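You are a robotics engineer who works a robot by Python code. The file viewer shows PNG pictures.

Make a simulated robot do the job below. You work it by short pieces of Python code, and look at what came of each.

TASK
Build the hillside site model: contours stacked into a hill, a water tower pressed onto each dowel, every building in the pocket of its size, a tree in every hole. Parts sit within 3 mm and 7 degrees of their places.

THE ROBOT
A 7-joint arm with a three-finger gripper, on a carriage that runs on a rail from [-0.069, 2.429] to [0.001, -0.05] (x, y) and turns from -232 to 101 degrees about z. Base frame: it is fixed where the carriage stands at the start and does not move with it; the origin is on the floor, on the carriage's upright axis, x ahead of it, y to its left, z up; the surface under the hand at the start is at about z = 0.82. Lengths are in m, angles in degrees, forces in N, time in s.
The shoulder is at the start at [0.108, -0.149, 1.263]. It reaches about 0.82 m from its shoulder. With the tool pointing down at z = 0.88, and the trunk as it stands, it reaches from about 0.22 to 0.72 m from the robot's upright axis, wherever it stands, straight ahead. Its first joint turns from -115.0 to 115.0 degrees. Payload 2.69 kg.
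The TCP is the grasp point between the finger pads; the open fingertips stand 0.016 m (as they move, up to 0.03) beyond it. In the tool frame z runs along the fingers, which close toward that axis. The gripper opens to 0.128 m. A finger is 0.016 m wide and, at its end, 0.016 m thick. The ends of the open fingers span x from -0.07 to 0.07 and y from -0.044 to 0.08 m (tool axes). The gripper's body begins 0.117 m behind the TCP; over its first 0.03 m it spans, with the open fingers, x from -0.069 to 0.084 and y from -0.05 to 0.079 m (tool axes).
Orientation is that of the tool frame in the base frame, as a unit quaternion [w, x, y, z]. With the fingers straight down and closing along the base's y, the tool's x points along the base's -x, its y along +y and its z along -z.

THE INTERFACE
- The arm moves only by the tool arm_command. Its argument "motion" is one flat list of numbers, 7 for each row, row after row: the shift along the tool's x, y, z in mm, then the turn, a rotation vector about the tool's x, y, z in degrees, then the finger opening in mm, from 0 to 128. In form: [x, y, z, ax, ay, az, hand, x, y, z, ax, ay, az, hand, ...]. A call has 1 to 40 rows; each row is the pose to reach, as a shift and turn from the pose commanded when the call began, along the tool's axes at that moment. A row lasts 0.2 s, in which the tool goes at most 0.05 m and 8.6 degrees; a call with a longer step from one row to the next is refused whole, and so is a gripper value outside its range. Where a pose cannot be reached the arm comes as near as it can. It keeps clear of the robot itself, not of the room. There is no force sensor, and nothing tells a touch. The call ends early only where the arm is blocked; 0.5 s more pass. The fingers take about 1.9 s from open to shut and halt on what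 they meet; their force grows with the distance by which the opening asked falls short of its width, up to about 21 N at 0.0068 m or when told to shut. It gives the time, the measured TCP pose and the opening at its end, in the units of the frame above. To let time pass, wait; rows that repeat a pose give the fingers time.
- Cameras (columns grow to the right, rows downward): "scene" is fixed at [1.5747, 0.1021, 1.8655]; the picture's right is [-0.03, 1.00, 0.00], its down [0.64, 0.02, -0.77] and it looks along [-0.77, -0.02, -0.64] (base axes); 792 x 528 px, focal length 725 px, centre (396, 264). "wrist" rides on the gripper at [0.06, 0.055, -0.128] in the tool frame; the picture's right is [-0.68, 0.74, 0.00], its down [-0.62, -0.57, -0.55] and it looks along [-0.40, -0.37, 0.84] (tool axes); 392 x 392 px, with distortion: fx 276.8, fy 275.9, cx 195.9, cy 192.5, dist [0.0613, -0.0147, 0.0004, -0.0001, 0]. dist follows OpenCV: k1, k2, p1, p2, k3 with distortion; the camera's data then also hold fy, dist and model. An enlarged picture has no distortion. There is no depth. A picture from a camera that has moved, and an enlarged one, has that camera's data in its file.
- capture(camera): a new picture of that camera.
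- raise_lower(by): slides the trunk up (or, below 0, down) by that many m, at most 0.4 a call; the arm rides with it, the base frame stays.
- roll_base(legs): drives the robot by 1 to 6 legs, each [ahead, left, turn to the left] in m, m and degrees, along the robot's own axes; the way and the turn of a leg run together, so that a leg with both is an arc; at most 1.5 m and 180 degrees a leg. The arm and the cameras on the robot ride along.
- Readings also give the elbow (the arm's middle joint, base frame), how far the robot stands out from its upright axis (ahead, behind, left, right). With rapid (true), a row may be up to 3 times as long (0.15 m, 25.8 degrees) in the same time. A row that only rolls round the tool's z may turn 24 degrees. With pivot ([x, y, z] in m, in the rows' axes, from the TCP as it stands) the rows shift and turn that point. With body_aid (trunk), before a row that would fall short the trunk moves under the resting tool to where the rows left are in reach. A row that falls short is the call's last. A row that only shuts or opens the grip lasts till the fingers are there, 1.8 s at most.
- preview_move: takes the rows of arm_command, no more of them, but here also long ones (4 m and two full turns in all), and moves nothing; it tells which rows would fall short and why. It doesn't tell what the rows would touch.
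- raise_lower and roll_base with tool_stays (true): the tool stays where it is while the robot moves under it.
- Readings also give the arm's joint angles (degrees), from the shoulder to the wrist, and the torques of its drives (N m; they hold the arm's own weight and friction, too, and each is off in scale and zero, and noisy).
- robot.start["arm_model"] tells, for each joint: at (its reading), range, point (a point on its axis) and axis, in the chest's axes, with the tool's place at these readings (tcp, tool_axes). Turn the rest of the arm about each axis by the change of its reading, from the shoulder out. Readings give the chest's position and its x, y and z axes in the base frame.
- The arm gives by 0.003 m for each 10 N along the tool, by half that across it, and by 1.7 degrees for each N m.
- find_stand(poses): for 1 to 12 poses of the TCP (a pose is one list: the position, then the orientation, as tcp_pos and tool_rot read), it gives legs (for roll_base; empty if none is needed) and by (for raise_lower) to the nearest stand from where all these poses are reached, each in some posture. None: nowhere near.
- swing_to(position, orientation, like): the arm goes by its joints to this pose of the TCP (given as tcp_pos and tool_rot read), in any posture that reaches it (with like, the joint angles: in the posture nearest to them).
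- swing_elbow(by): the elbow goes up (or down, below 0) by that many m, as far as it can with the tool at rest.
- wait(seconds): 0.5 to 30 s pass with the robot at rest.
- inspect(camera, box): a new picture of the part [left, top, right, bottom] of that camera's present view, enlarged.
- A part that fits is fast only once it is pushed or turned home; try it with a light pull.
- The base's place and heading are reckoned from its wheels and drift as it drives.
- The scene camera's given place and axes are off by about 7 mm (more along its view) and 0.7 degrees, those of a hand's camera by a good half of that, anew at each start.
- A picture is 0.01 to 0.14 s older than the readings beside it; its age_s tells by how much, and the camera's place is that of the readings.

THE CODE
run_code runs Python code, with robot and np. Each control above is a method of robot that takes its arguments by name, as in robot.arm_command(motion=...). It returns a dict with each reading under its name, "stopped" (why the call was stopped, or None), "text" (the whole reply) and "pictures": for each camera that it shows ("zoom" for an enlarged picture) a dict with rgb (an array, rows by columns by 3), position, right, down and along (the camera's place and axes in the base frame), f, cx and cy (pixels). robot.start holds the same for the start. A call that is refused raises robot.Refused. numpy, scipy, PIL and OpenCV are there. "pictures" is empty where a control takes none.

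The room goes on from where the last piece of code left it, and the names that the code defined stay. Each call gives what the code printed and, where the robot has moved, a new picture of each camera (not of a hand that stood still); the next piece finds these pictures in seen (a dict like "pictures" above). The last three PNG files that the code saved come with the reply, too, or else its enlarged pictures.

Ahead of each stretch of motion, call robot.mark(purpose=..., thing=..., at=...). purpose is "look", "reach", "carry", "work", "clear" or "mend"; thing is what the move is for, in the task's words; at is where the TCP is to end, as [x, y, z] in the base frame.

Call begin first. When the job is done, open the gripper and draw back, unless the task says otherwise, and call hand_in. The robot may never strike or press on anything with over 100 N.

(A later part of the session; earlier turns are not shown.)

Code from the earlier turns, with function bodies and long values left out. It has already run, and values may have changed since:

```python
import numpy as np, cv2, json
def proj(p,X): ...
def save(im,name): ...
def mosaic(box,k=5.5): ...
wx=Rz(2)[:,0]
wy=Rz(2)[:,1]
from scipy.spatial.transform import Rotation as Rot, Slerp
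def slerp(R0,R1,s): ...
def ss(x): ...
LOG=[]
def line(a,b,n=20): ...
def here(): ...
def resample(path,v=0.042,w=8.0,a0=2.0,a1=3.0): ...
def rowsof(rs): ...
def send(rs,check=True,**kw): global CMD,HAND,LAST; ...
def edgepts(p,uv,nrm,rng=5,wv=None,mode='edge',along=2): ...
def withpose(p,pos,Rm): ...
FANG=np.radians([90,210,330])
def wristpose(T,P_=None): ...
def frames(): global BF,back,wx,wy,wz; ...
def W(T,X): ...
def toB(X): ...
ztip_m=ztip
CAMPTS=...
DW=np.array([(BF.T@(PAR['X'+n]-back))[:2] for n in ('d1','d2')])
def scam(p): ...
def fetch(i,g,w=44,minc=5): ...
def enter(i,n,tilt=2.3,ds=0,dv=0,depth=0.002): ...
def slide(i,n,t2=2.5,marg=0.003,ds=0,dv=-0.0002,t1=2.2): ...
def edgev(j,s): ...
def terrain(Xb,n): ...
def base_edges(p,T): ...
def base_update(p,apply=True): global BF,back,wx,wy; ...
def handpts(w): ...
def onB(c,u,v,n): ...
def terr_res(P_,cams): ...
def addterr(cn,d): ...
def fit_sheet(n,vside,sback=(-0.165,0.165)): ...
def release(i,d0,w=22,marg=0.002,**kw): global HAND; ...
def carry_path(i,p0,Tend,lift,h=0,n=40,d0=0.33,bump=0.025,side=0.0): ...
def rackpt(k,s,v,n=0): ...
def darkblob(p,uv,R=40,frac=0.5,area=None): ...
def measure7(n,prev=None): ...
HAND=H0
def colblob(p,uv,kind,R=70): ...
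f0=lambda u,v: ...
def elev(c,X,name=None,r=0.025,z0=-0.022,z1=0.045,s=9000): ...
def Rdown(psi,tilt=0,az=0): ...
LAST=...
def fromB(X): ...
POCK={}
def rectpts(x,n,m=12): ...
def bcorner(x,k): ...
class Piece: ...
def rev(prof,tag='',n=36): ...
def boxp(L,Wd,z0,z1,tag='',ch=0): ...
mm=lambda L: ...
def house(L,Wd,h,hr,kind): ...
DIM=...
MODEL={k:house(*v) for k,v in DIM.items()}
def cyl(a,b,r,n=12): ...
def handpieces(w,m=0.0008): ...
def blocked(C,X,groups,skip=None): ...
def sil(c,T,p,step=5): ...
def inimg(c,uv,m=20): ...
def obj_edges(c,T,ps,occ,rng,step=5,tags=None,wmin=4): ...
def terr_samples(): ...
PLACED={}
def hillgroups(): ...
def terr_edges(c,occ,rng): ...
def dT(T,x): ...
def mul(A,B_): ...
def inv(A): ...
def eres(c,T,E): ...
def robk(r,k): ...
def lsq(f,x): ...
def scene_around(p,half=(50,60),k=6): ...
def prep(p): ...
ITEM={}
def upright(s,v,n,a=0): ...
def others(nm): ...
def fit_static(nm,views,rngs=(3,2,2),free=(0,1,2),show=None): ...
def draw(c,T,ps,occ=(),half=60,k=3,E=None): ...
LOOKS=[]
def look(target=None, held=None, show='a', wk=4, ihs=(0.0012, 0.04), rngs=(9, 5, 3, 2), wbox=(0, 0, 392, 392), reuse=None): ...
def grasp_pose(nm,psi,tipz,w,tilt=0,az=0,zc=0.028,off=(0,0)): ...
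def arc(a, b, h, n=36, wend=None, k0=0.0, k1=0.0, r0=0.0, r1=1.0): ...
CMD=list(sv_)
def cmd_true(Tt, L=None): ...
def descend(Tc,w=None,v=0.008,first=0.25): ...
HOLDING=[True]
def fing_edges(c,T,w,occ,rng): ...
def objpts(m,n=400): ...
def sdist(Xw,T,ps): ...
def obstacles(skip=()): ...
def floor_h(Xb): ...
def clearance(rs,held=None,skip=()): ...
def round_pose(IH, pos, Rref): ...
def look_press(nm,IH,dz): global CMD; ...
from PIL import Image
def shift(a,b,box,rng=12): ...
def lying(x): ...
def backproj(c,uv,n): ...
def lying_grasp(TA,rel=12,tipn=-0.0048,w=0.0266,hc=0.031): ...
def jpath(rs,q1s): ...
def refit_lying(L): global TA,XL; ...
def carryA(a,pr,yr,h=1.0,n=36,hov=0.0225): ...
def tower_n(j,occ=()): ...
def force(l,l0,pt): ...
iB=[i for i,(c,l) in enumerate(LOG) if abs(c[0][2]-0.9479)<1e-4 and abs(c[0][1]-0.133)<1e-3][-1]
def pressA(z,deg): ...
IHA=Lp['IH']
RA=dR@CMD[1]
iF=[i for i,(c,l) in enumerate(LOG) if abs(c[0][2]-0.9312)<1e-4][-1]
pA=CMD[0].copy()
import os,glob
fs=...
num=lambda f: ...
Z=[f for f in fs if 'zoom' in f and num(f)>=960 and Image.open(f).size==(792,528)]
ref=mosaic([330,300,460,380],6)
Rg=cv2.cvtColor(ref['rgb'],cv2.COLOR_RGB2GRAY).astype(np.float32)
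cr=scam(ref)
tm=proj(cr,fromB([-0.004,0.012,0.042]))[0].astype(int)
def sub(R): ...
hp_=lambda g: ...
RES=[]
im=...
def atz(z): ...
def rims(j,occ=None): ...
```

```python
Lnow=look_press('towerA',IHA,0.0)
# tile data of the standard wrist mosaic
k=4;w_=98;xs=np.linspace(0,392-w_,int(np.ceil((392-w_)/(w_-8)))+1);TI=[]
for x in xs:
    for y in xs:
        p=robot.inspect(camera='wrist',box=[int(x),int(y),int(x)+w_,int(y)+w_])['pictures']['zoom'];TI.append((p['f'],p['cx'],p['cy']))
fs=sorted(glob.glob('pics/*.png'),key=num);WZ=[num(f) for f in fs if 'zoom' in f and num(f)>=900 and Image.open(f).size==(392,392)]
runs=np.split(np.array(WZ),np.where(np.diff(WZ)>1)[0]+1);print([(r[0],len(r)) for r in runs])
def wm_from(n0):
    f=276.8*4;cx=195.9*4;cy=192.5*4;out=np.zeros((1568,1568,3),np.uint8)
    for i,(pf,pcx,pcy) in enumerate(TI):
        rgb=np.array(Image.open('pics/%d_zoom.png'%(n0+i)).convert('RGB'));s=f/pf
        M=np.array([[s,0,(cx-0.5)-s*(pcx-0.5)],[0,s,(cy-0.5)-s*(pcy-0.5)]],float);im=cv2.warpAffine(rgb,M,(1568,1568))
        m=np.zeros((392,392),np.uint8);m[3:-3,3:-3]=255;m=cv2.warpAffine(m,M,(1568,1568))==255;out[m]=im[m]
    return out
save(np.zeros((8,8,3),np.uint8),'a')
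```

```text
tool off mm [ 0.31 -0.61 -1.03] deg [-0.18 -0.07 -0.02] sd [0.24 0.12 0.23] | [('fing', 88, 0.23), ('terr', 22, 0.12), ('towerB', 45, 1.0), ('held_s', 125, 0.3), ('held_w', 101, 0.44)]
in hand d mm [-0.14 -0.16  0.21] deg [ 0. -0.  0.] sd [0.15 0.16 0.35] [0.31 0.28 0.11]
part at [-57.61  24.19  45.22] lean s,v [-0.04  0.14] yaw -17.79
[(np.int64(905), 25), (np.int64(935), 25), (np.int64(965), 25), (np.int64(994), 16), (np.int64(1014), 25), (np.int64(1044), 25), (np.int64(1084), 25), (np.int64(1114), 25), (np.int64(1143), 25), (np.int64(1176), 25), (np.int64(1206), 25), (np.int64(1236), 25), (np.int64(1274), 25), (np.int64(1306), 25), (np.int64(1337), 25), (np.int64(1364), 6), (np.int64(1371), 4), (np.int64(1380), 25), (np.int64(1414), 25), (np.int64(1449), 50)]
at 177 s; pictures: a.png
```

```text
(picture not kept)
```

```python
def gray(im):
    g=cv2.cvtColor(im,cv2.COLOR_RGB2GRAY).astype(np.float32);m=cv2.GaussianBlur(g,(0,0),14)+5;return np.clip(128+(cv2.GaussianBlur(g,(0,0),1.2)+5-m)/m*700,0,255).astype(np.uint8)
def relposes(n0,T0,IH,ns,w=0.025):
    im0=wm_from(n0);g0=gray(im0);c=withpose(dict(rgb=im0,f=276.8*4,cx=195.9*4,cy=192.5*4),*wristpose(T0))
    uu,vv=np.meshgrid(np.arange(50,1520,28),np.arange(50,1520,28));uv=np.stack([uu.ravel(),vv.ravel()],1).astype(float)
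    def hit(uv):
        d=c['along']+np.outer((uv[:,0]-c['cx'])/c['f'],c['right'])+np.outer((uv[:,1]-c['cy'])/c['f'],c['down']);o=toB(c['position'])[0];db=d@BF
        X=np.full((len(uv),3),np.nan)
        for n in np.arange(7,0,-1)*0.006:
            t=(n-o[2])/db[:,2];P=o+db*t[:,None];h=terrain(P,7);g=(t>0)&np.isnan(X[:,0])&(h>n-0.001);X[g]=P[g];X[g&(h>n+0.001),2]=-1
        return X
    X=hit(uv);ok=np.isfinite(X[:,0])&(X[:,2]>0)
    for dd in ((22,0),(-22,0),(0,22),(0,-22)): ok&=np.abs(hit(uv+dd)[:,2]-X[:,2])<0.001
    b=im0.astype(float);corky=((b[...,0]>b[...,1]*1.12)&(b[...,1]>b[...,2]*1.15)&(b[...,0]>70)).astype(np.uint8);corky=cv2.erode(corky,np.ones((61,61),np.uint8))
    ok&=corky[uv[:,1].astype(int),uv[:,0].astype(int)]>0;uv=uv[ok];Xw=fromB(X[ok])
    for n in ns:
        g1=gray(wm_from(n));q,st,er=cv2.calcOpticalFlowPyrLK(g0,g1,uv.astype(np.float32),None,winSize=(41,41),maxLevel=3)
        qb,st2,_=cv2.calcOpticalFlowPyrLK(g1,g0,q,None,winSize=(41,41),maxLevel=3);g=(st.ravel()>0)&(np.linalg.norm(qb-uv,axis=1)<0.4)
        res=lambda x:(proj(withpose(c,*wristpose(dT(T0,x))),Xw[g])-q[g]).ravel()
        from scipy.optimize import least_squares as _ls
        s=_ls(res,np.zeros(6),loss='cauchy',f_scale=0.3,x_scale=1e-3);T=dT(T0,s.x);To=mul(T,IH);sd=np.sqrt(np.diag(np.linalg.inv(s.jac.T@s.jac)))*0.3
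        print(n,g.sum(),'res',np.median(np.abs(s.fun)).round(2),'foot',np.round(toB(To[0])[0]*1000,2),'lean',np.degrees((BF.T@To[1])[:2,2]).round(2),'sd',np.round(sd[:3]*1000,2))
print('A');relposes(1449,Lnow['T'],Lnow['IH'],[1449,1236,1274,1306,1337,1380,1414])
TB=(np.array([0.6091,0.1328,0.9367])+np.array([0.00075,0,0.00087]),LOG[iB+1][0][1]);IHb=mul(inv(TB),upright(0.05006,0.02907,0.04344))
print('B');relposes(1044,TB,IHb,[1044,1014,965,935])
```

```text
A
1449 454 res 0.0 foot [-57.61  24.19  45.22] lean [-0.04  0.14] sd [0. 0. 0.]
1236 350 res 0.17 foot [-57.67  24.07  43.52] lean [-0.56 -0.1 ] sd [0.01 0.01 0.01]
1274 314 res 0.2 foot [-58.13  23.83  46.81] lean [-0.61 -0.43] sd [0.01 0.01 0.01]
1306 231 res 0.19 foot [-58.16  24.    42.32] lean [-0.69  0.07] sd [0.01 0.01 0.01]
1337 384 res 0.17 foot [-58.16  24.17  44.79] lean [-0.7  -0.62] sd [0.01 0.01 0.01]
1380 229 res 0.22 foot [-57.96  24.46  42.57] lean [0.04 0.54] sd [0.01 0.01 0.01]
1414 208 res 0.3 foot [-57.87  24.35  42.31] lean [-0.23  1.72] sd [0.02 0.01 0.01]
B
1044 1104 res 0.0 foot [50.06 29.07 43.44] lean [-0. -0.] sd [0. 0. 0.]
1014 872 res 0.15 foot [49.91 28.78 42.68] lean [-0.07  0.22] sd [0.01 0.01 0.01]
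965 839 res 0.11 foot [49.89 28.94 42.7 ] lean [-0.07  0.  ] sd [0.01 0.01 0.01]
935 530 res 0.18 foot [50.25 29.35 53.4 ] lean [ 0.08 -0.17] sd [0.03 0.02 0.02]
at 177 s; pictures: none, as the robot has not moved
```

```python
TAp=upright(*DW[0],0.043);ITEM['towerA']=('tower',TAp)
offA=Lnow['T'][0]-CMD[0]
p_rel=CMD[0]-wz*0.0032
def swingA(psi,n=30):
    Rv=Rdown(psi);cen=fromB([*DW[0],0.074])[0];a=(p_rel,RA)
    loc0=RA.T@(cen-p_rel);loc1=np.array([0,0,ztip_m(0.05)+0.020]);out=[]
    for s in np.linspace(0,1,n+1)[1:]:
        Rm=slerp(RA,Rv,ss((s-0.04)/0.96)*0.5+0.5*max(0,(s-0.04)/0.96));u=min(1,s/0.35);loc=loc0+(loc1-loc0)*(u*(2-u))
        out.append((cen-Rm@loc,Rm,40+10*min(1,s/0.3)))
    return out
_C,_H=list(CMD),HAND
for psi in (223,183):
    CMD=[p_rel,RA];HAND=40
    RS=resample(swingA(psi),v=0.012,w=7,a0=1.5,a1=2);print(psi,len(RS))
    print([j[3:] if j else None for j in jpath(RS,np.linspace(52,45,len(RS)))])
    _=clearance([(p_rel,RA,40)]+RS,skip=('d1',))
CMD,HAND=_C,_H
```

```text
223 14
[[109, -137, 94, 10], [113, -134, 90, 12], [118, -131, 80, 13], [121, -128, 70, 11], [122, -123, 59, 7], [121, -115, 48, 0], [118, -103, 38, -13], [113, -82, 32, -34], [106, -57, 31, -64], [98, -36, 37, -91], [88, -26, 48, -110], [76, -22, 62, -124], [65, -22, 74, -133], [61, -22, 78, -136]]
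hand-obj [(6, 'towerA'), (6, 'towerA'), (6, 'towerA'), (6, 'towerA'), (7, 'towerA'), (7, 'towerA'), (8, 'towerA'), (11, 'towerA'), (14, 'towerA'), (16, 'towerA'), (17, 'towerA'), (16, 'towerA'), (15, 'towerA'), (16, 'towerA'), (16, 'towerA')]
hand-floor [6, 6, 9, 20, 25, 29, 33, 37, 41, 45, 46, 48, 50, 51, 52]
183 15
[[109, -137, 94, 10], [111, -132, 89, 12], [114, -126, 81, 12], [114, -119, 72, 11], [114, -112, 63, 7], [112, -103, 56, 1], [109, -92, 49, -8], [105, -78, 45, -20], [100, -63, 44, -35], [94, -49, 45, -51], [88, -38, 50, -65], [80, -29, 58, -77], [71, -24, 67, -87], [64, -22, 75, -94], [61, -22, 78, -96]]
hand-obj [(6, 'towerA'), (6, 'towerA'), (5, 'towerA'), (5, 'towerA'), (7, 'towerA'), (7, 'towerA'), (7, 'towerA'), (8, 'towerA'), (10, 'towerA'), (13, 'towerA'), (15, 'towerA'), (16, 'towerA'), (15, 'towerA'), (15, 'towerA'), (16, 'towerA'), (16, 'towerA')]
hand-floor [6, 6, 9, 18, 22, 25, 28, 32, 35, 39, 43, 47, 49, 51, 52, 52]
at 177 s; pictures: none, as the robot has not moved
```

```python
def swingA(psi,n=30):
    Rv=Rdown(psi);cen=fromB([*DW[0],0.074])[0]
    loc0=RA.T@(cen-p_rel);out=[]
    for s in np.linspace(0,1,n+1)[1:]:
        t=max(0,(s-0.08)/0.92);Rm=slerp(RA,Rv,ss(t)*0.6+0.4*t);u=min(1,s/0.28)
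        loc1=np.array([0,0,ztip_m(0.05)+0.028-0.010*ss((s-0.6)/0.4)]);loc=loc0+(loc1-loc0)*(u*(2-u))
        out.append((cen-Rm@loc,Rm,40+10*min(1,s/0.3)))
    return out
robot.mark(purpose='clear',thing='water tower',at=[float(v) for v in p_rel])
send([(p_rel+wz*0.0014,RA,0),(p_rel,RA,0),(p_rel,RA,40)],check=False)
rims(0);HOLDING[0]=False
RS=resample(swingA(183),v=0.012,w=7,a0=1.5,a1=2);_=clearance(RS,skip=('d1',))
robot.mark(purpose='mend',thing='water tower (not yet fast on its dowel)',at=[float(v) for v in grasp_pose('towerA',183,0.021,0.025)[0]])
send(RS);rims(0)
LOOKS.clear();L=look(target='towerA')
```

```text
t 178.2 stopped None tcp [0.601  0.0282 0.9162] err mm [ 3.9 -2.6 -1.8] rot err [-0.26 -0.16  0.13] w 0.0391 
 q [52.0, -107.5, 74.0, 107.8, -138.1, 93.9, 10.0] tau [0.7, -0.88, -14.61, -1.21, -0.14, 1.41, -0.03] chest z 1.1628
rims 0 [42.1, 42.4, 42.1]
hand-obj [(6, 'towerA'), (6, 'towerA'), (6, 'towerA'), (8, 'towerA'), (9, 'towerA'), (9, 'towerA'), (12, 'towerA'), (15, 'towerA'), (18, 'towerA'), (20, 'towerA'), (19, 'towerA'), (18, 'towerA'), (17, 'towerA'), (16, 'towerA'), (14, 'towerA'), (14, 'towerA')]
hand-floor [7, 9, 17, 22, 25, 29, 33, 37, 41, 46, 50, 52, 52, 51, 50, 50]
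t 181.9 stopped None tcp [0.621  0.0225 0.9618] err mm [ 3.5 -2.1 -0.8] rot err [-0.38 -0.2   0.06] w 0.0501 
 q [22.1, -38.1, 42.0, 83.0, -17.8, 64.3, -95.7] tau [1.01, -1.11, -15.18, -5.25, -0.2, -0.14, 0.0] chest z 1.1549
rims 0 [42.1, 42.5, 42.1]
tool off mm [ 0.38 -0.34 -0.49] deg [-0.05  0.11 -0.07] sd [0.18 0.09 0.19] | [('fing', 98, 0.29), ('terr', 53, 0.55), ('towerA', 65, 1.1)]
target in tool mm [-0.4   0.26 50.67]
at 182 s; pictures: scene, wrist, a.png
```

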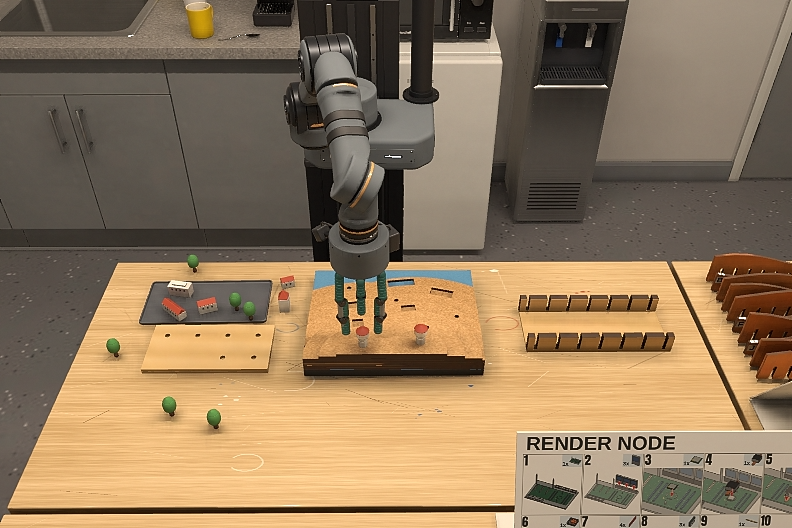

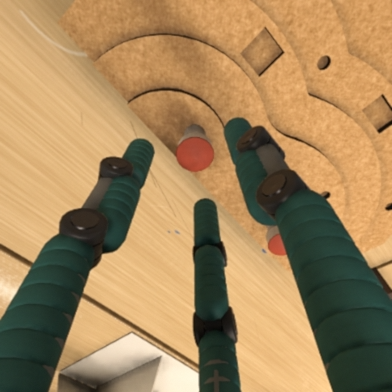

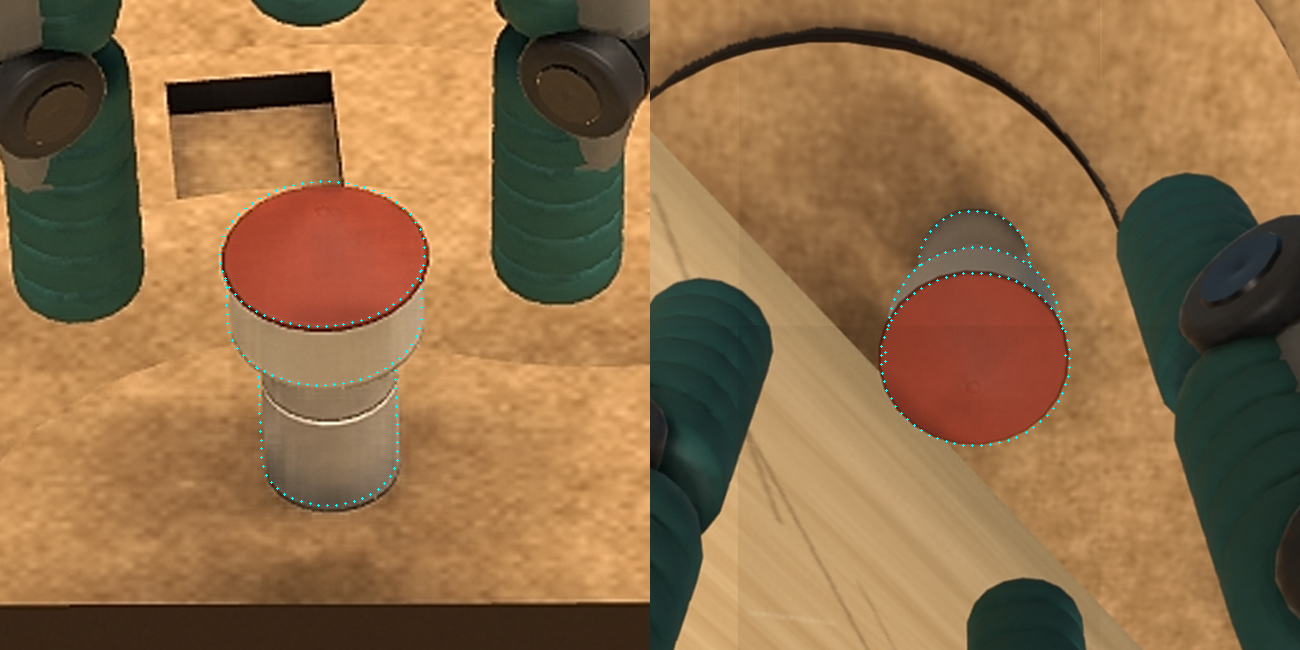

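```python
ITEM['towerA']=('tower',upright(*DW[0],0.0423));PLACED['towerB']=('tower',upright(*DW[1],0.0434))
L=look(target='towerA',reuse=L,show=None)
G=grasp_pose('towerA',183,0.020,0.025)
descend(cmd_true(G),w=36,v=0.008)
L=look(target='towerA')
print('err',np.round(BF.T@(L['T'][0]-G[0])*1000,2),np.degrees(Rot.from_matrix(L['T'][1]@G[1].T).as_rotvec()).round(2))
```

```text
tool off mm [ 0.25 -0.38 -0.64] deg [-0.    0.07 -0.09] sd [0.18 0.09 0.19] | [('fing', 99, 0.25), ('terr', 48, 0.4), ('towerA', 65, 0.58)]
target in tool mm [-0.4   0.16 51.22]
5 rows
t 183.5 stopped None tcp [0.6179 0.0224 0.9323] err mm [ 0.7 -2.7 -1.4] rot err [-0.55  0.03 -0.19] w 0.0352 
 q [22.8, -39.0, 45.2, 84.5, -16.1, 58.7, -93.6] tau [0.21, -0.71, -15.39, -5.24, -0.14, 0.01, -0.07] chest z 1.1549
tool off mm [-0.19 -0.62 -2.03] deg [-0.12  0.16 -0.16] sd [0.15 0.12 0.23] | [('fing', 53, 1.18), ('terr', 45, 0.42), ('towerA', 73, 0.69)]
target in tool mm [-0.24 -0.5  20.96]
err [-0.23  0.45 -1.38] [-0.11  0.09 -0.08]
at 184 s; pictures: scene, wrist, a.png
```

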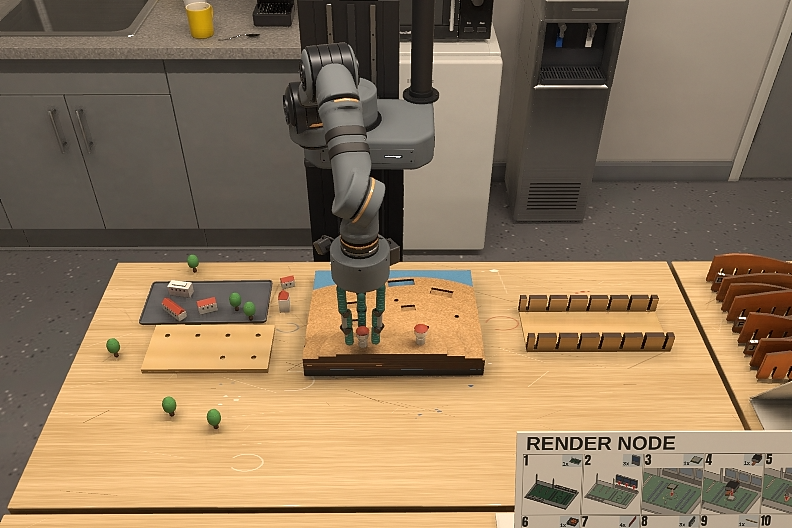

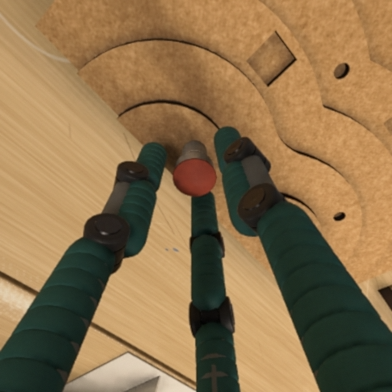

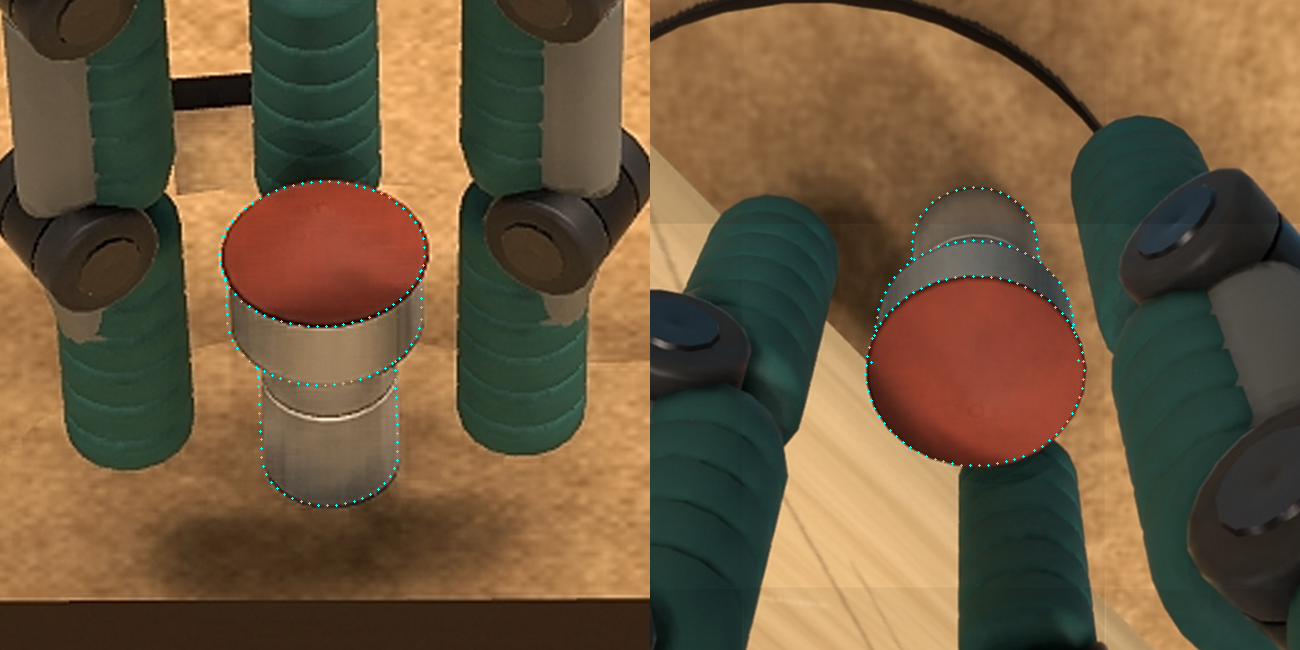

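```python
L=look(target='towerA',reuse=L,show=None,rngs=(9,7,5,3,2))
e=BF.T@(L['T'][0]-G[0]);print('err',np.round(e*1000,2))
p1=CMD[0]-BF@np.array([e[0],e[1],0])
send([(p1,CMD[1],29),(p1,CMD[1],24),(p1,CMD[1],0)],check=False);HOLDING[0]=True
rims(0);iG=len(LOG)-1
IHA=mul(inv((L['T'][0]-BF@np.array([e[0],e[1],0]),L['T'][1])),ITEM['towerA'][1])
L=look(held=('towerA',IHA),ihs=(0.001,0.02));IHA=L['IH']
```

```text
tool off mm [-0.19 -0.62 -2.03] deg [-0.12  0.16 -0.16] sd [0.15 0.12 0.23] | [('fing', 53, 1.18), ('terr', 45, 0.42), ('towerA', 73, 0.69)]
target in tool mm [-0.24 -0.5  20.96]
err [-0.23  0.45 -1.38]
t 184.9 stopped None tcp [0.619  0.0226 0.9326] err mm [ 1.3 -2.7 -1.1] rot err [-0.38 -0.13 -0.03] w 0.0244 
 q [22.8, -38.9, 45.2, 84.5, -16.1, 58.7, -93.7] tau [0.82, -0.95, -15.56, -5.28, -0.16, -0.23, 0.0] chest z 1.1549
rims 0 [43.6, 43.5, 43.0]
tool off mm [-0.07 -0.72 -0.65] deg [-0.18 -0.01 -0.12] sd [0.27 0.18 0.49] | [('fing', 78, 0.28), ('terr', 45, 0.33), ('held_s', 94, 0.35), ('held_w', 101, 0.54)]
in hand d mm [0.04 0.03 0.22] deg [ 0.43 -0.38  0.  ] sd [0.13 0.16 0.33] [0.32 0.27 0.11]
part at [-58.02  24.03  43.45] lean s,v [-0.3  -0.26] yaw 0.05
at 185 s; pictures: scene, wrist, a.png
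```

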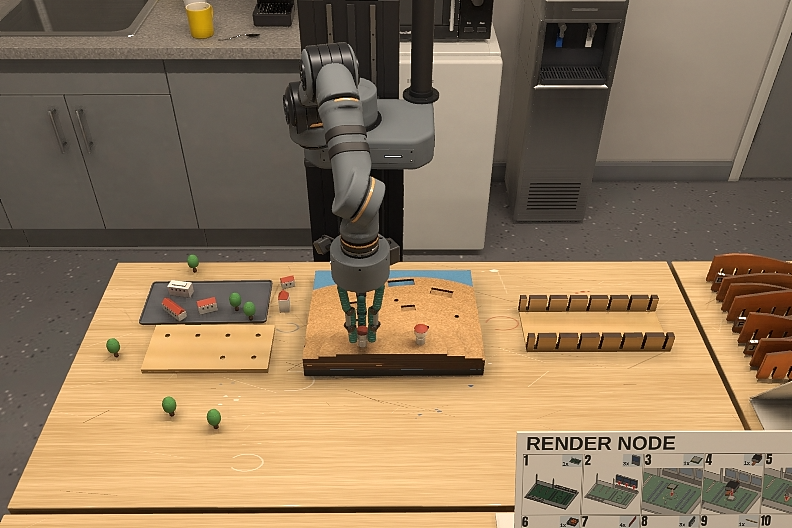

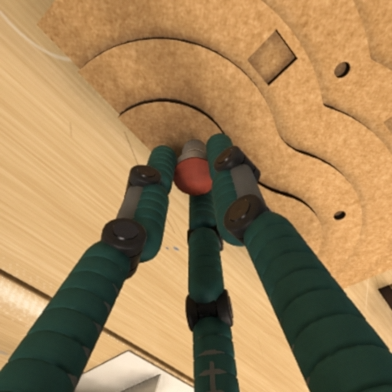

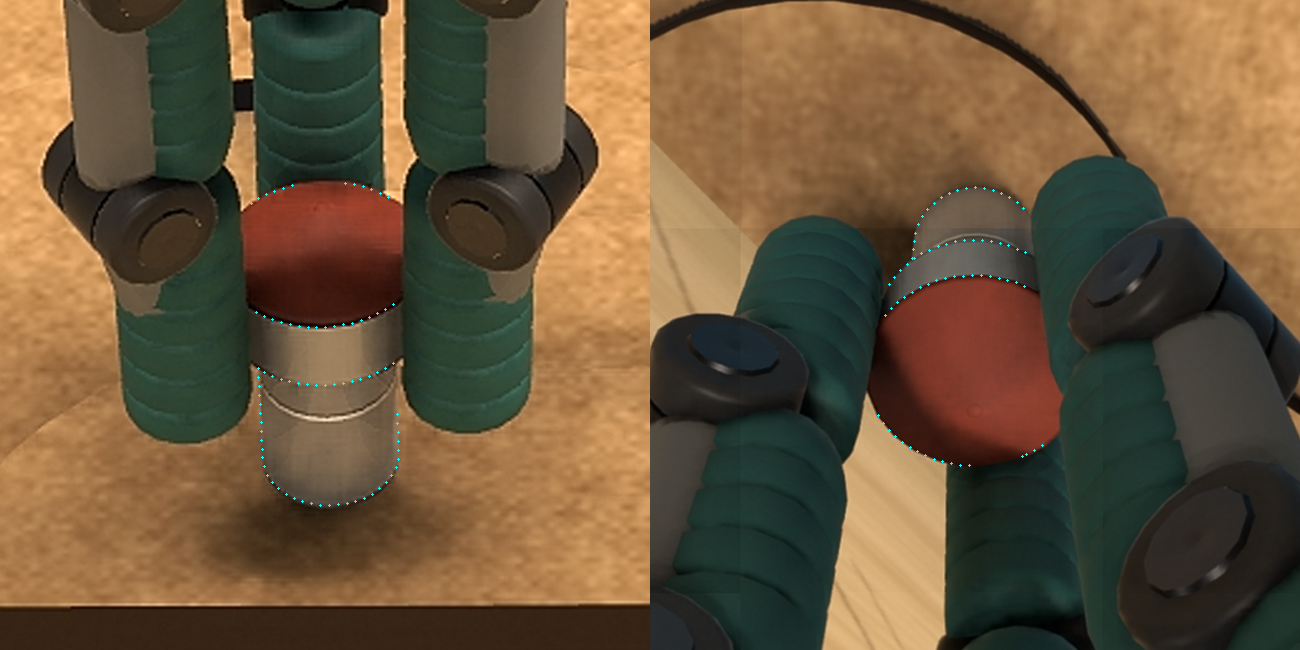

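```python
pA=CMD[0].copy();RA=CMD[1].copy()
robot.mark(purpose='work',thing='water tower',at=[float(v) for v in pA])
send([(pA-wz*d,RA,0) for d in (0.002,0.005,0.008,0.011,0.013,0.0145)])
print(force(LOG[-1][1],LOG[iG][1],fromB([*DW[0],0.06])[0]));rims(0)
Lp=look_press('towerA',IHA,0.0145)
```

```text
t 186.4 stopped None tcp [0.6192 0.022  0.9255] err mm [ 1.5 -3.3  6.3] rot err [-0.22 -0.28 -0.19] w 0.0244 
 q [22.8, -38.9, 46.3, 84.3, -15.6, 57.5, -93.5] tau [0.17, 0.19, -7.71, -2.7, -0.39, -0.75, -0.07] chest z 1.1561
(array([ 18.3,  13. , 284.8]), array([-0.43 , -0.198,  0.002]))
rims 0 [43.6, 43.6, 43.1]
tool off mm [ 0.98 -0.34 -0.09] deg [-0.04 -0.05  0.01] sd [0.32 0.26 0.74] | [('fing', 57, 0.23), ('terr', 11, 0.11), ('held_s', 92, 0.27), ('held_w', 36, 0.4)]
in hand d mm [0.38 1.01 0.45] deg [-0.01  0.12 -0.  ] sd [0.21 0.25 0.49] [0.35 0.39 0.11]
part at [-58.03  23.92  43.57] lean s,v [-0.33 -0.21] yaw 0.17
at 186 s; pictures: scene, wrist, a.png
```

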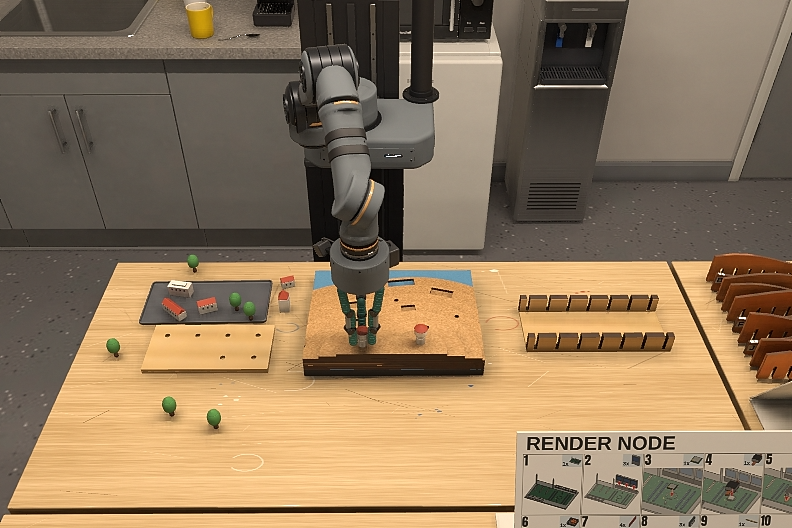

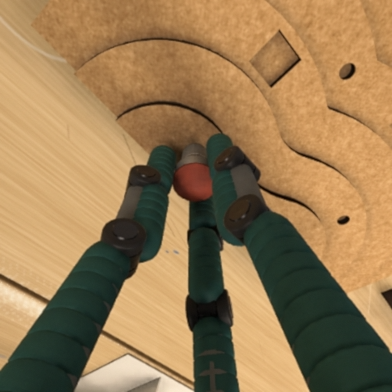

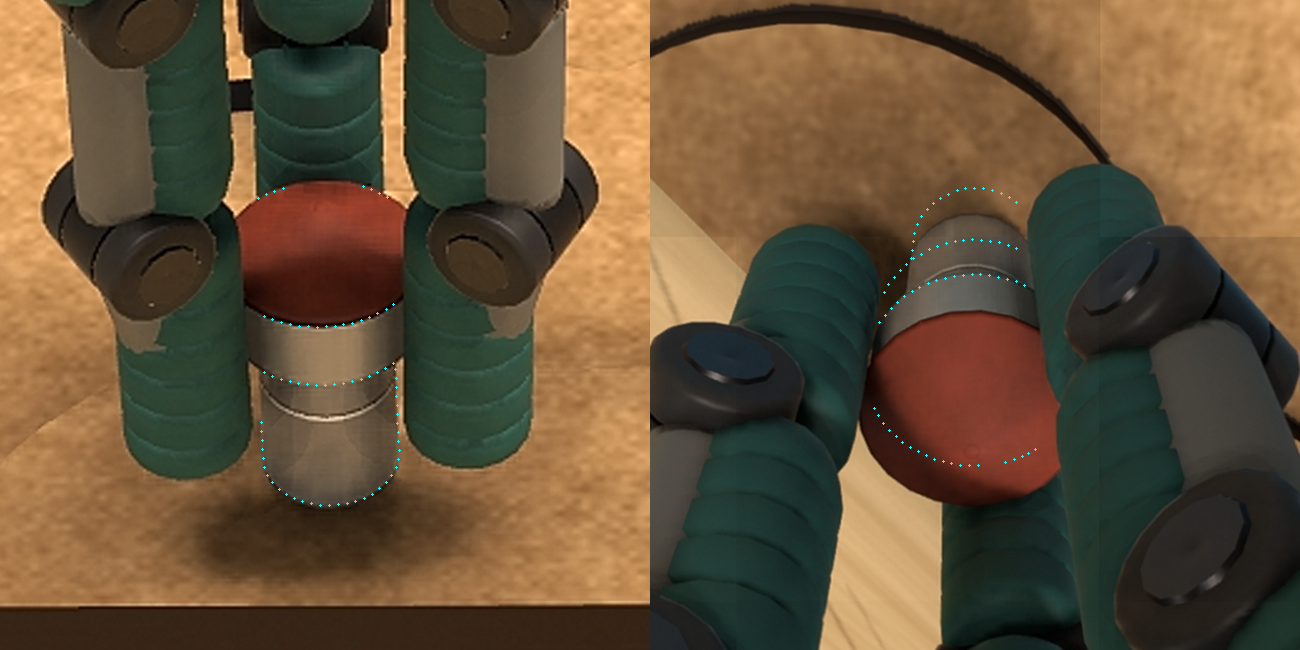

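```python
pP=CMD[0].copy()
robot.mark(purpose='work',thing='water tower',at=[float(v) for v in pP+wz*0.0075])
send([(pP+wz*d,RA,0) for d in (0.003,0.006,0.0082,0.0097)])
print(force(LOG[-1][1],LOG[iG][1],fromB([*DW[0],0.06])[0]));rims(0);rims(1)
save(np.zeros((8,8,3),np.uint8),'a')
```

```text
t 187.4 stopped None tcp [0.6192 0.022  0.9254] err mm [ 1.5 -3.3 -3.5] rot err [-0.14 -0.2  -0.19] w 0.0244 
 q [23.0, -39.1, 45.7, 85.0, -15.5, 57.2, -93.3] tau [0.27, -0.36, -18.48, -6.9, -0.27, -0.47, -0.06] chest z 1.1562
(array([ -6.8,  -8.1, 210.3]), array([-0.429, -0.199,  0.001]))
rims 0 [43.6, 43.6, 43.1]
rims 1 [43.8, 43.6, 43.1]
at 187 s; pictures: scene, wrist, a.png
```

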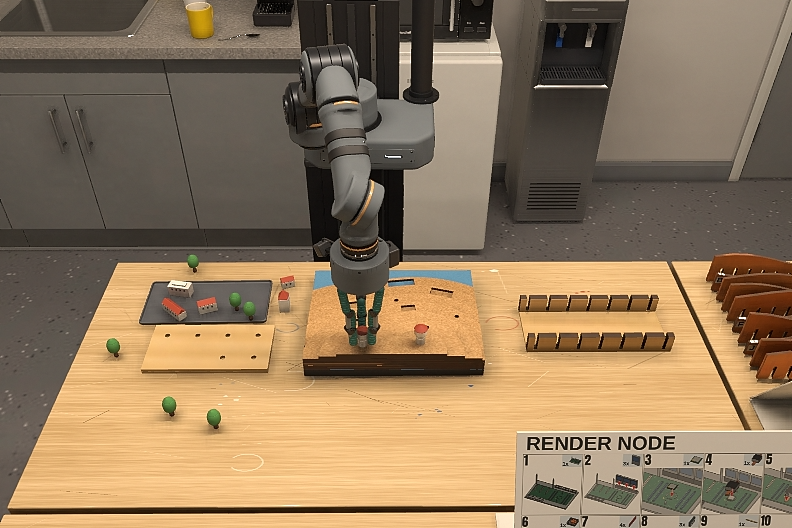

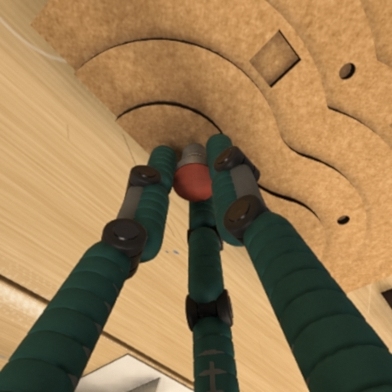

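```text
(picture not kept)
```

```python
mt=prep(mosaic([135,250,305,330],6));ct=scam(mt)
for nm in ('church','small','mid','long','flat'):
    print(nm,[(p.tag,np.round(p.V.min(0)*1000,1).tolist(),np.round(p.V.max(0)*1000,1).tolist()) for p in MODEL[ITEM[nm][0]]],np.round(toB(ITEM[nm][1][0])[0]*1000,1))
ims=[draw(ct,ITEM[nm][1],MODEL[ITEM[nm][0]],others(nm),half=100,k=2.5) for nm in ('church','small','mid','long','flat','tray2')]
save(np.vstack([np.hstack(ims[:3]),np.hstack(ims[3:])]),'a')
save(cv2.resize(mt['rgb'],None,fx=1.5,fy=1.5,interpolation=cv2.INTER_CUBIC),'b')
print(POCK)
```

```text
church [('wall', [-10.5, -10.5, 0.0], [10.5, 10.5, 36.0]), ('roof', [-10.5, -10.5, 36.0], [10.5, 10.5, 54.4])] [-227.4  187.8  -19.9]
small [('wall', [-14.0, -8.0, 0.0], [14.0, 8.0, 18.0]), ('roof', [-14.0, -8.0, 18.0], [14.0, 8.0, 27.0])] [-229.   261.7  -19.9]
mid [('wall', [-18.5, -9.0, 0.0], [18.5, 9.0, 22.0]), ('roof', [-18.5, -9.0, 22.0], [18.5, 9.0, 31.0])] [-386.6  181.4  -15.6]
long [('wall', [-28.0, -9.5, 0.0], [28.0, 9.5, 18.0]), ('roof', [-28.0, -9.5, 18.0], [28.0, 9.5, 27.0])] [-453.1  172.1  -15.5]
flat [('wall', [-23.0, -10.5, 0.0], [23.0, 10.5, 26.0]), ('block', [-14.7, -5.2, 26.0], [14.7, 5.2, 29.0])] [-452.6  233.2  -15.6]
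{'P1': (array([0.0165, 0.2423, 0.0567, 0.0197, 0.1206]), 0.006), 'P2': (array([ 0.1008,  0.2031,  0.0468,  0.0217, -0.2789]), 0.012), 'P3': (array([-0.0856,  0.16  ,  0.0378,  0.0187,  0.158 ]), 0.018000000000000002), 'P4': (array([0.0295, 0.144 , 0.0287, 0.0167, 0.1143]), 0.024), 'P5': (array([-0.0702,  0.0951,  0.0218,  0.0217,  0.1081]), 0.03)}
at 187 s; pictures: a.png, b.png
```

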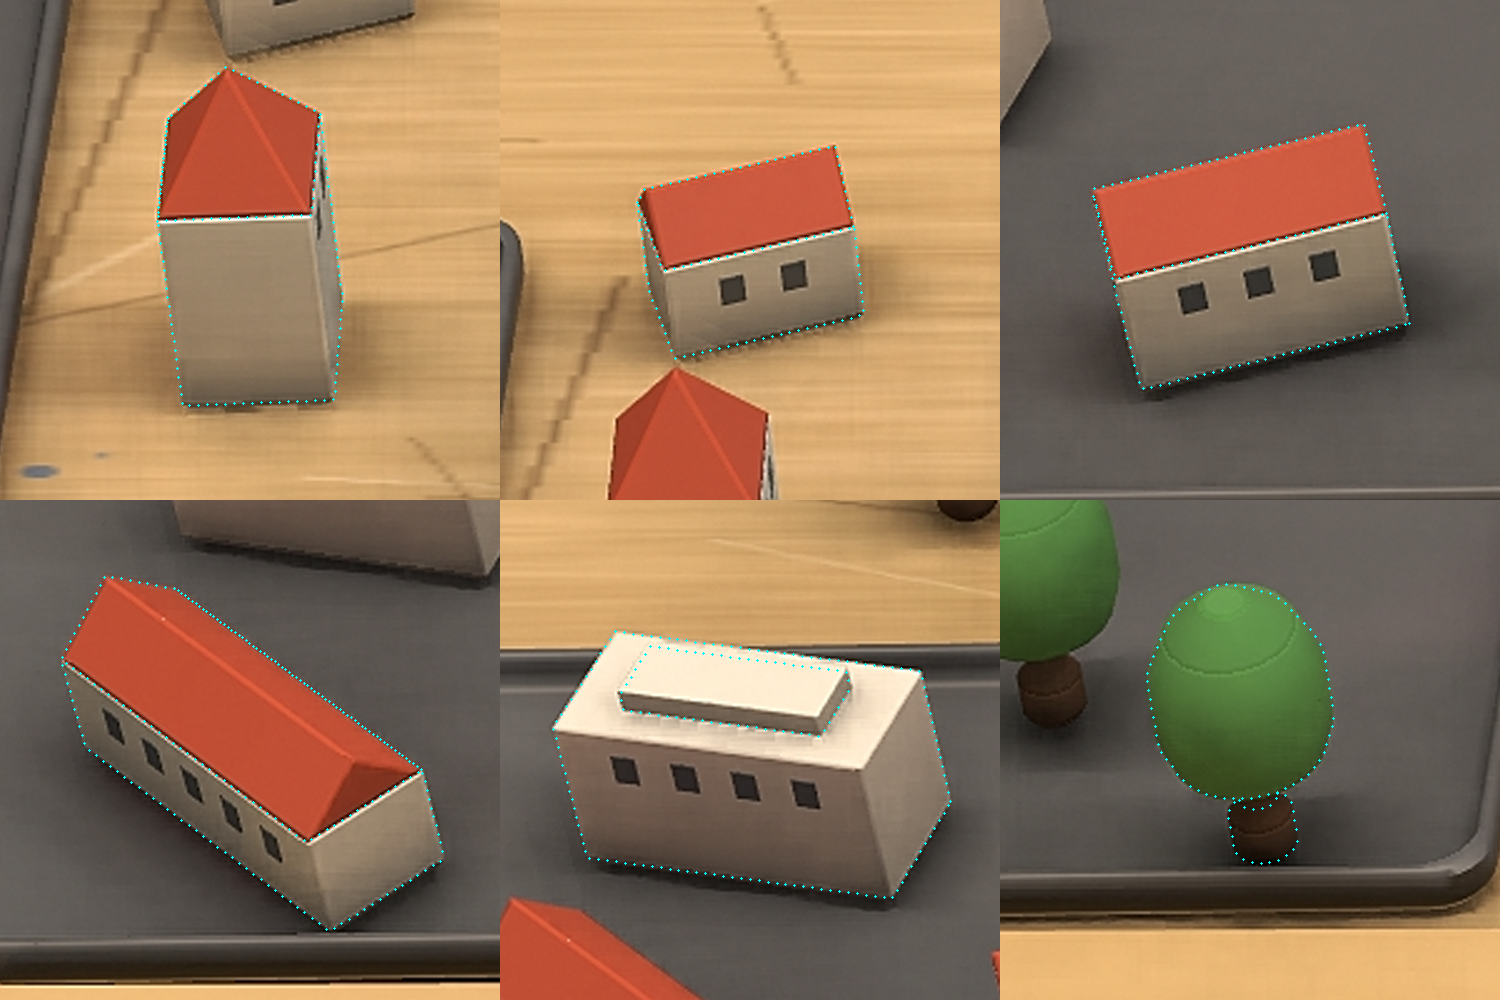

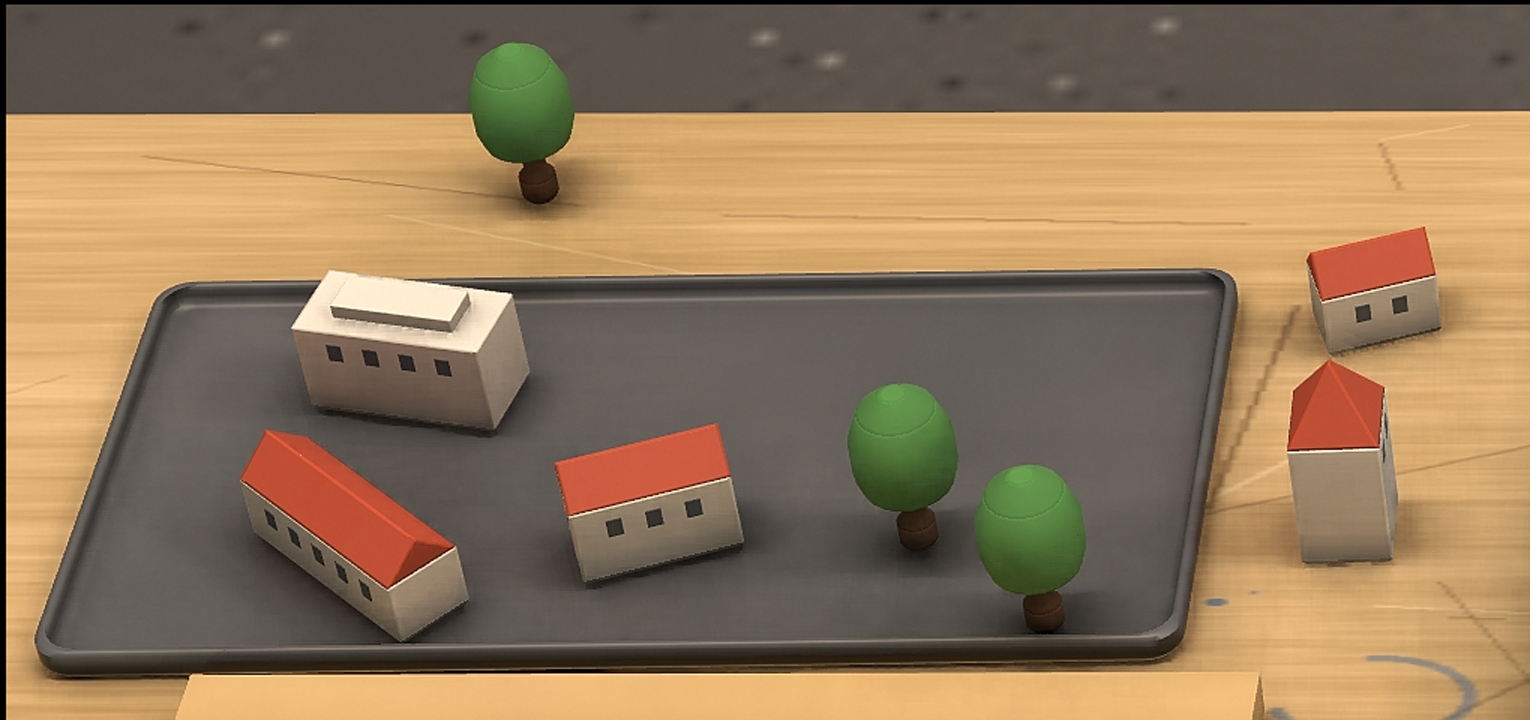

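```python
from scipy.optimize import brentq
PK={'long':'P1','flat':'P2','mid':'P3','small':'P4','church':'P5'}
def grip_geom(nm):
    Lh,Wd=DIM[nm][0]/2,DIM[nm][1]
    f=lambda r:np.hypot(max(0,1.5*r-8-Wd),max(0,0.866*r-Lh))-8
    r=brentq(f,12,40);return 2*(r-8)/1000,(r-8-Wd/2)/1000      # opening, offset of the part's centre toward the single finger
def bgrasp(nm,T,psi,tip):
    # tool pose for building at pose T; psi is the wish, rounded to a valid one
    w,off=grip_geom(nm);ay=np.degrees(np.arctan2(T[1][:,1]@wy,T[1][:,1]@wx));per=30 if nm=='church' else 60
    psi=ay+per*np.round((psi-ay)/per);Rm=Rdown(psi)
    U=[Rm@np.array([np.cos(a),np.sin(a),0]) for a in FANG]
    u=max(U,key=lambda u:max(abs(u@T[1][:,1]),abs(u@T[1][:,0]) if nm=='church' else 0))
    return (T[0]-u*off+wz*(tip+ztip_m(w)),Rm),psi,np.degrees(np.arctan2(u@wy,u@wx))
def pocket_pose(nm,q=0,dn=0): 
    x,n=POCK[PK[nm]];return upright(x[0],x[1],n-0.006+dn,x[4]+np.radians(q))
for nm in PK:
    w,off=grip_geom(nm);print(nm,'w',round(w*1000,1),'off',round(off*1000,1),'eave',DIM[nm][2])
    for psi in (127,187)+((97,157) if nm=='church' else ()):
        P,ps_,su=bgrasp(nm,pocket_pose(nm),psi,0.0);out=[]
        for ww in (w,w+0.006,w+0.012):
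            X=toB(W(P,handpts(ww)));h=X[:,2]-floor_h(X);Xt=handpts(ww);az=(np.degrees(np.arctan2(Xt[:,1],Xt[:,0]))%360)
            out.append([round(-h[(np.abs(az-a)<60)].min()*1000,1) for a in (90,210,330)])
        print('   psi',round(ps_),'single at',round(su),out)
```

```text
long w 30.7 off 5.8 eave 18
   psi 127 single at 7 [[np.float64(6.0), np.float64(12.0), np.float64(6.0)], [np.float64(6.0), np.float64(12.0), np.float64(6.0)], [np.float64(5.9), np.float64(11.9), np.float64(5.9)]]
   psi 187 single at -173 [[np.float64(6.0), np.float64(12.0), np.float64(12.0)], [np.float64(6.0), np.float64(12.0), np.float64(12.0)], [np.float64(5.9), np.float64(11.9), np.float64(11.9)]]
flat w 33.3 off 6.2 eave 26
   psi 104 single at -16 [[np.float64(6.0), np.float64(12.0), np.float64(6.0)], [np.float64(6.0), np.float64(12.0), np.float64(6.0)], [np.float64(5.8), np.float64(11.8), np.float64(5.8)]]
   psi 164 single at 164 [[np.float64(6.0), np.float64(12.0), np.float64(12.0)], [np.float64(6.0), np.float64(12.0), np.float64(12.0)], [np.float64(5.8), np.float64(11.8), np.float64(11.8)]]
mid w 29.2 off 5.6 eave 22
   psi 129 single at 9 [[np.float64(6.0), np.float64(12.0), np.float64(6.0)], [np.float64(6.1), np.float64(12.1), np.float64(6.1)], [np.float64(6.0), np.float64(12.0), np.float64(6.0)]]
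   psi 189 single at -171 [[np.float64(6.0), np.float64(12.0), np.float64(12.0)], [np.float64(6.1), np.float64(12.1), np.float64(12.1)], [np.float64(6.0), np.float64(12.0), np.float64(12.0)]]
small w 25.3 off 4.7 eave 18
   psi 127 single at 7 [[np.float64(6.0), np.float64(12.0), np.float64(6.0)], [np.float64(6.1), np.float64(12.1), np.float64(6.1)], [np.float64(6.1), np.float64(12.1), np.float64(6.1)]]
   psi 187 single at -173 [[np.float64(6.0), np.float64(12.0), np.float64(12.0)], [np.float64(6.1), np.float64(12.1), np.float64(12.1)], [np.float64(6.1), np.float64(12.1), np.float64(12.1)]]
church w 25.9 off 2.4 eave 36
   psi 126 single at 6 [[np.float64(6.0), np.float64(12.0), np.float64(6.0)], [np.float64(6.1), np.float64(12.1), np.float64(6.1)], [np.float64(6.1), np.float64(12.1), np.float64(6.1)]]
   psi 186 single at -174 [[np.float64(6.0), np.float64(12.0), np.float64(12.0)], [np.float64(6.1), np.float64(12.1), np.float64(12.1)], [np.float64(5.2), np.float64(12.1), np.float64(12.1)]]
   psi 96 single at 96 [[np.float64(6.0), np.float64(12.0), np.float64(6.0)], [np.float64(6.1), np.float64(12.1), np.float64(6.1)], [np.float64(6.1), np.float64(12.1), np.float64(5.2)]]
   psi 156 single at -84 [[np.float64(6.0), np.float64(12.0), np.float64(6.0)], [np.float64(6.1), np.float64(12.1), np.float64(6.1)], [np.float64(5.2), np.float64(12.1), np.float64(6.1)]]
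at 187 s; pictures: none, as the robot has not moved
```

```python
TIP={'long':0.010,'small':0.010,'mid':0.0132,'flat':0.0145,'church':0.018}
def clr(p,Rm,w,held,ob):
    X=W((p,Rm),np.vstack([handpts(w),CAMPTS]))
    if held: X=np.vstack([X,W(mul((p,Rm),held[1]),objpts(ITEM[held[0]][0]))])
    d=[(sdist(X,T,ps),k) for k,(T,ps) in ob.items() if np.linalg.norm(T[0]-p)<0.25];Xb=toB(X)
    return min(d+[((Xb[:,2]-floor_h(Xb)).min(),'floor')])
def plan(b,held=None,wend=None,up=0.02,dn=0.012,need=0.022,vend=0.009,r0=0.05,r1=0.85,hs=None,vmax=0.042):
    a=here();ob=obstacles((held[0],) if held else ());wh=LAST['gripper_width'] if held else None
    za=-a[1][:,2] if not held else wz;zb=-b[1][:,2] if not held else wz
    a1=(a[0]+za*up,a[1],a[2]);b1=(b[0]+zb*dn,b[1]);wend=a[2] if wend is None else wend
    for h in (hs or max(a1[0][2],b1[0][2])+np.arange(0.015,0.15,0.01)):
        path=line(a,a1,5)+arc(a1,b1,h,n=30,wend=wend,r0=r0,r1=r1)+line((*b1,wend),(*b[:2],wend),4)
        C=[clr(p,Rm,wh or w/1000,held,ob) for p,Rm,w in path];c=np.array([x[0] for x in C]);P=np.array([x[0] for x in path])
        da=np.linalg.norm((P-a1[0])[:,:2],axis=1);db=np.linalg.norm((P-b1[0])[:,:2],axis=1)
        req=np.minimum(need,np.minimum(min(c[4],need)-0.002+0.6*da,min(c[-5],need)-0.002+0.6*db));req[:5]=-1;req[-4:]=-1
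        if (c>=req).all():break
    else: print('no clear path')
    v=np.clip(0.009+(c-0.005)*1.2,0.009,vmax);v[-1]=min(v[-1],vend);d=np.linalg.norm(np.diff(np.vstack([a[0],P]),axis=0),axis=1)
    for i in range(1,len(v)):v[i]=min(v[i],np.sqrt(v[i-1]**2+2*0.011*d[i]))
    for i in range(len(v)-2,-1,-1):v[i]=min(v[i],np.sqrt(v[i+1]**2+2*0.007*d[i+1]))
    rs=resample(path,v=list(v),w=8.0,a0=1.5,a1=1.5)
    C=[clr(p,Rm,wh or w/1000,held,ob) for p,Rm,w in rs];st=np.linalg.norm(np.diff([a[0]]+[r[0] for r in rs],axis=0),axis=1)
    print('h',round(h,3),len(rs),'rows',' '.join('%d:%d%s'%(s*1000,x[0]*1000,x[1] if x[0]<0.022 else '') for s,x in zip(st,C)))
    return rs
def top_of(nm): return max(p.V[:,2].max() for p in MODEL[ITEM[nm][0]])
def markat(pur,thing,p): robot.mark(purpose=pur,thing=thing,at=[round(float(v),4) for v in p])
ITEM.pop('towerA');PLACED['towerA']=('tower',upright(*DW[0],0.0434));HOLDING[0]=False
p0=CMD[0]-wz*0.0027
markat('clear','water tower',p0+wz*0.04)
send([(p0,RA,0),(p0,RA,46)],check=False)
nm='church';G,psi,su=bgrasp(nm,ITEM[nm][1],183,TIP[nm]);print(psi,su)
Hv=(G[0]+wz*(top_of(nm)-TIP[nm]-0.004),G[1])
RS=plan(Hv,wend=50,up=0.030);print(robot.preview_move(motion=rowsof(RS))['text'])
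_=clearance([(G[0]+wz*d,G[1],50) for d in (0.02,0.01,0)])
```

```text
t 188.3 stopped None tcp [0.6213 0.0226 0.9239] err mm [ 3.6 -2.7 -2.3] rot err [-0.14 -0.2  -0.19] w 0.0462 
 q [22.9, -39.0, 46.1, 84.7, -15.4, 57.0, -93.3] tau [0.49, -0.87, -15.63, -4.67, -0.11, -0.09, -0.04] chest z 1.1564
182.9659776437764 -177.0340223562236
h 0.991 15 rows 2:5towerA 8:3towerA 9:4towerA 14:12towerA 22:24 33:29 40:39 40:71 40:72 37:46 30:42 23:32 17:24 11:17church 2:14church
every row is in reach
hand-obj [(10, 'church'), (6, 'church'), (7, 'church')]
hand-floor [34, 24, 14]
at 188 s; pictures: scene, wrist
```

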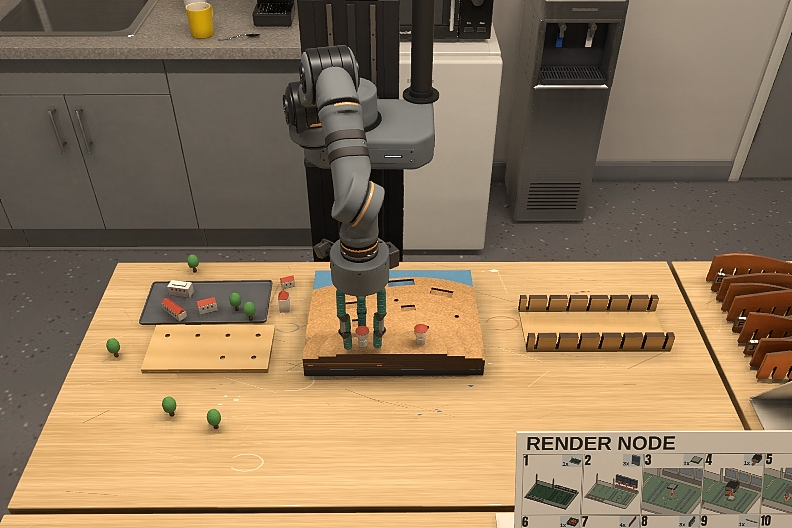

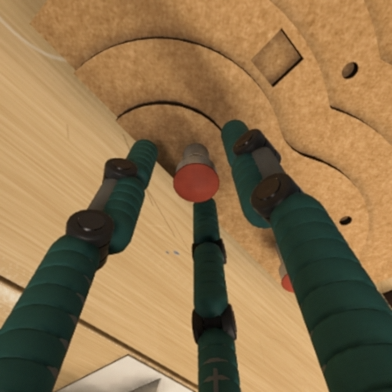

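```python
markat('reach','square building',G[0])
send(RS);rims(0);rims(1)
LOOKS.clear();L=look(target=nm)
print('err',np.round(BF.T@(L['T'][0]-Hv[0])*1000,2))
```

```text
t 191.7 stopped None tcp [ 0.4634 -0.1522  0.8999] err mm [ 2.5 -3.3 -0.8] rot err [-0.14 -0.11  0.09] w 0.0492 
 q [48.3, -48.6, 31.1, 127.7, -6.2, 24.2, -100.1] tau [0.16, -1.19, -11.22, -2.75, -0.18, -0.11, 0.0] chest z 1.1564
rims 0 [43.8, 43.6, 43.1]
rims 1 [43.9, 43.6, 43.1]
tool off mm [-1.02 -1.2  -1.36] deg [0.1  0.1  0.04] sd [0.15 0.08 0.13] | [('fing', 90, 0.45), ('terr', 24, 0.48), ('tray1', 75, 0.88), ('tray2', 78, 1.16), ('small', 151, 0.92), ('church', 155, 0.47)]
target in tool mm [-1.03  1.24 51.42]
err [-1.18  1.06 -1.35]
at 192 s; pictures: scene, wrist, a.png
```

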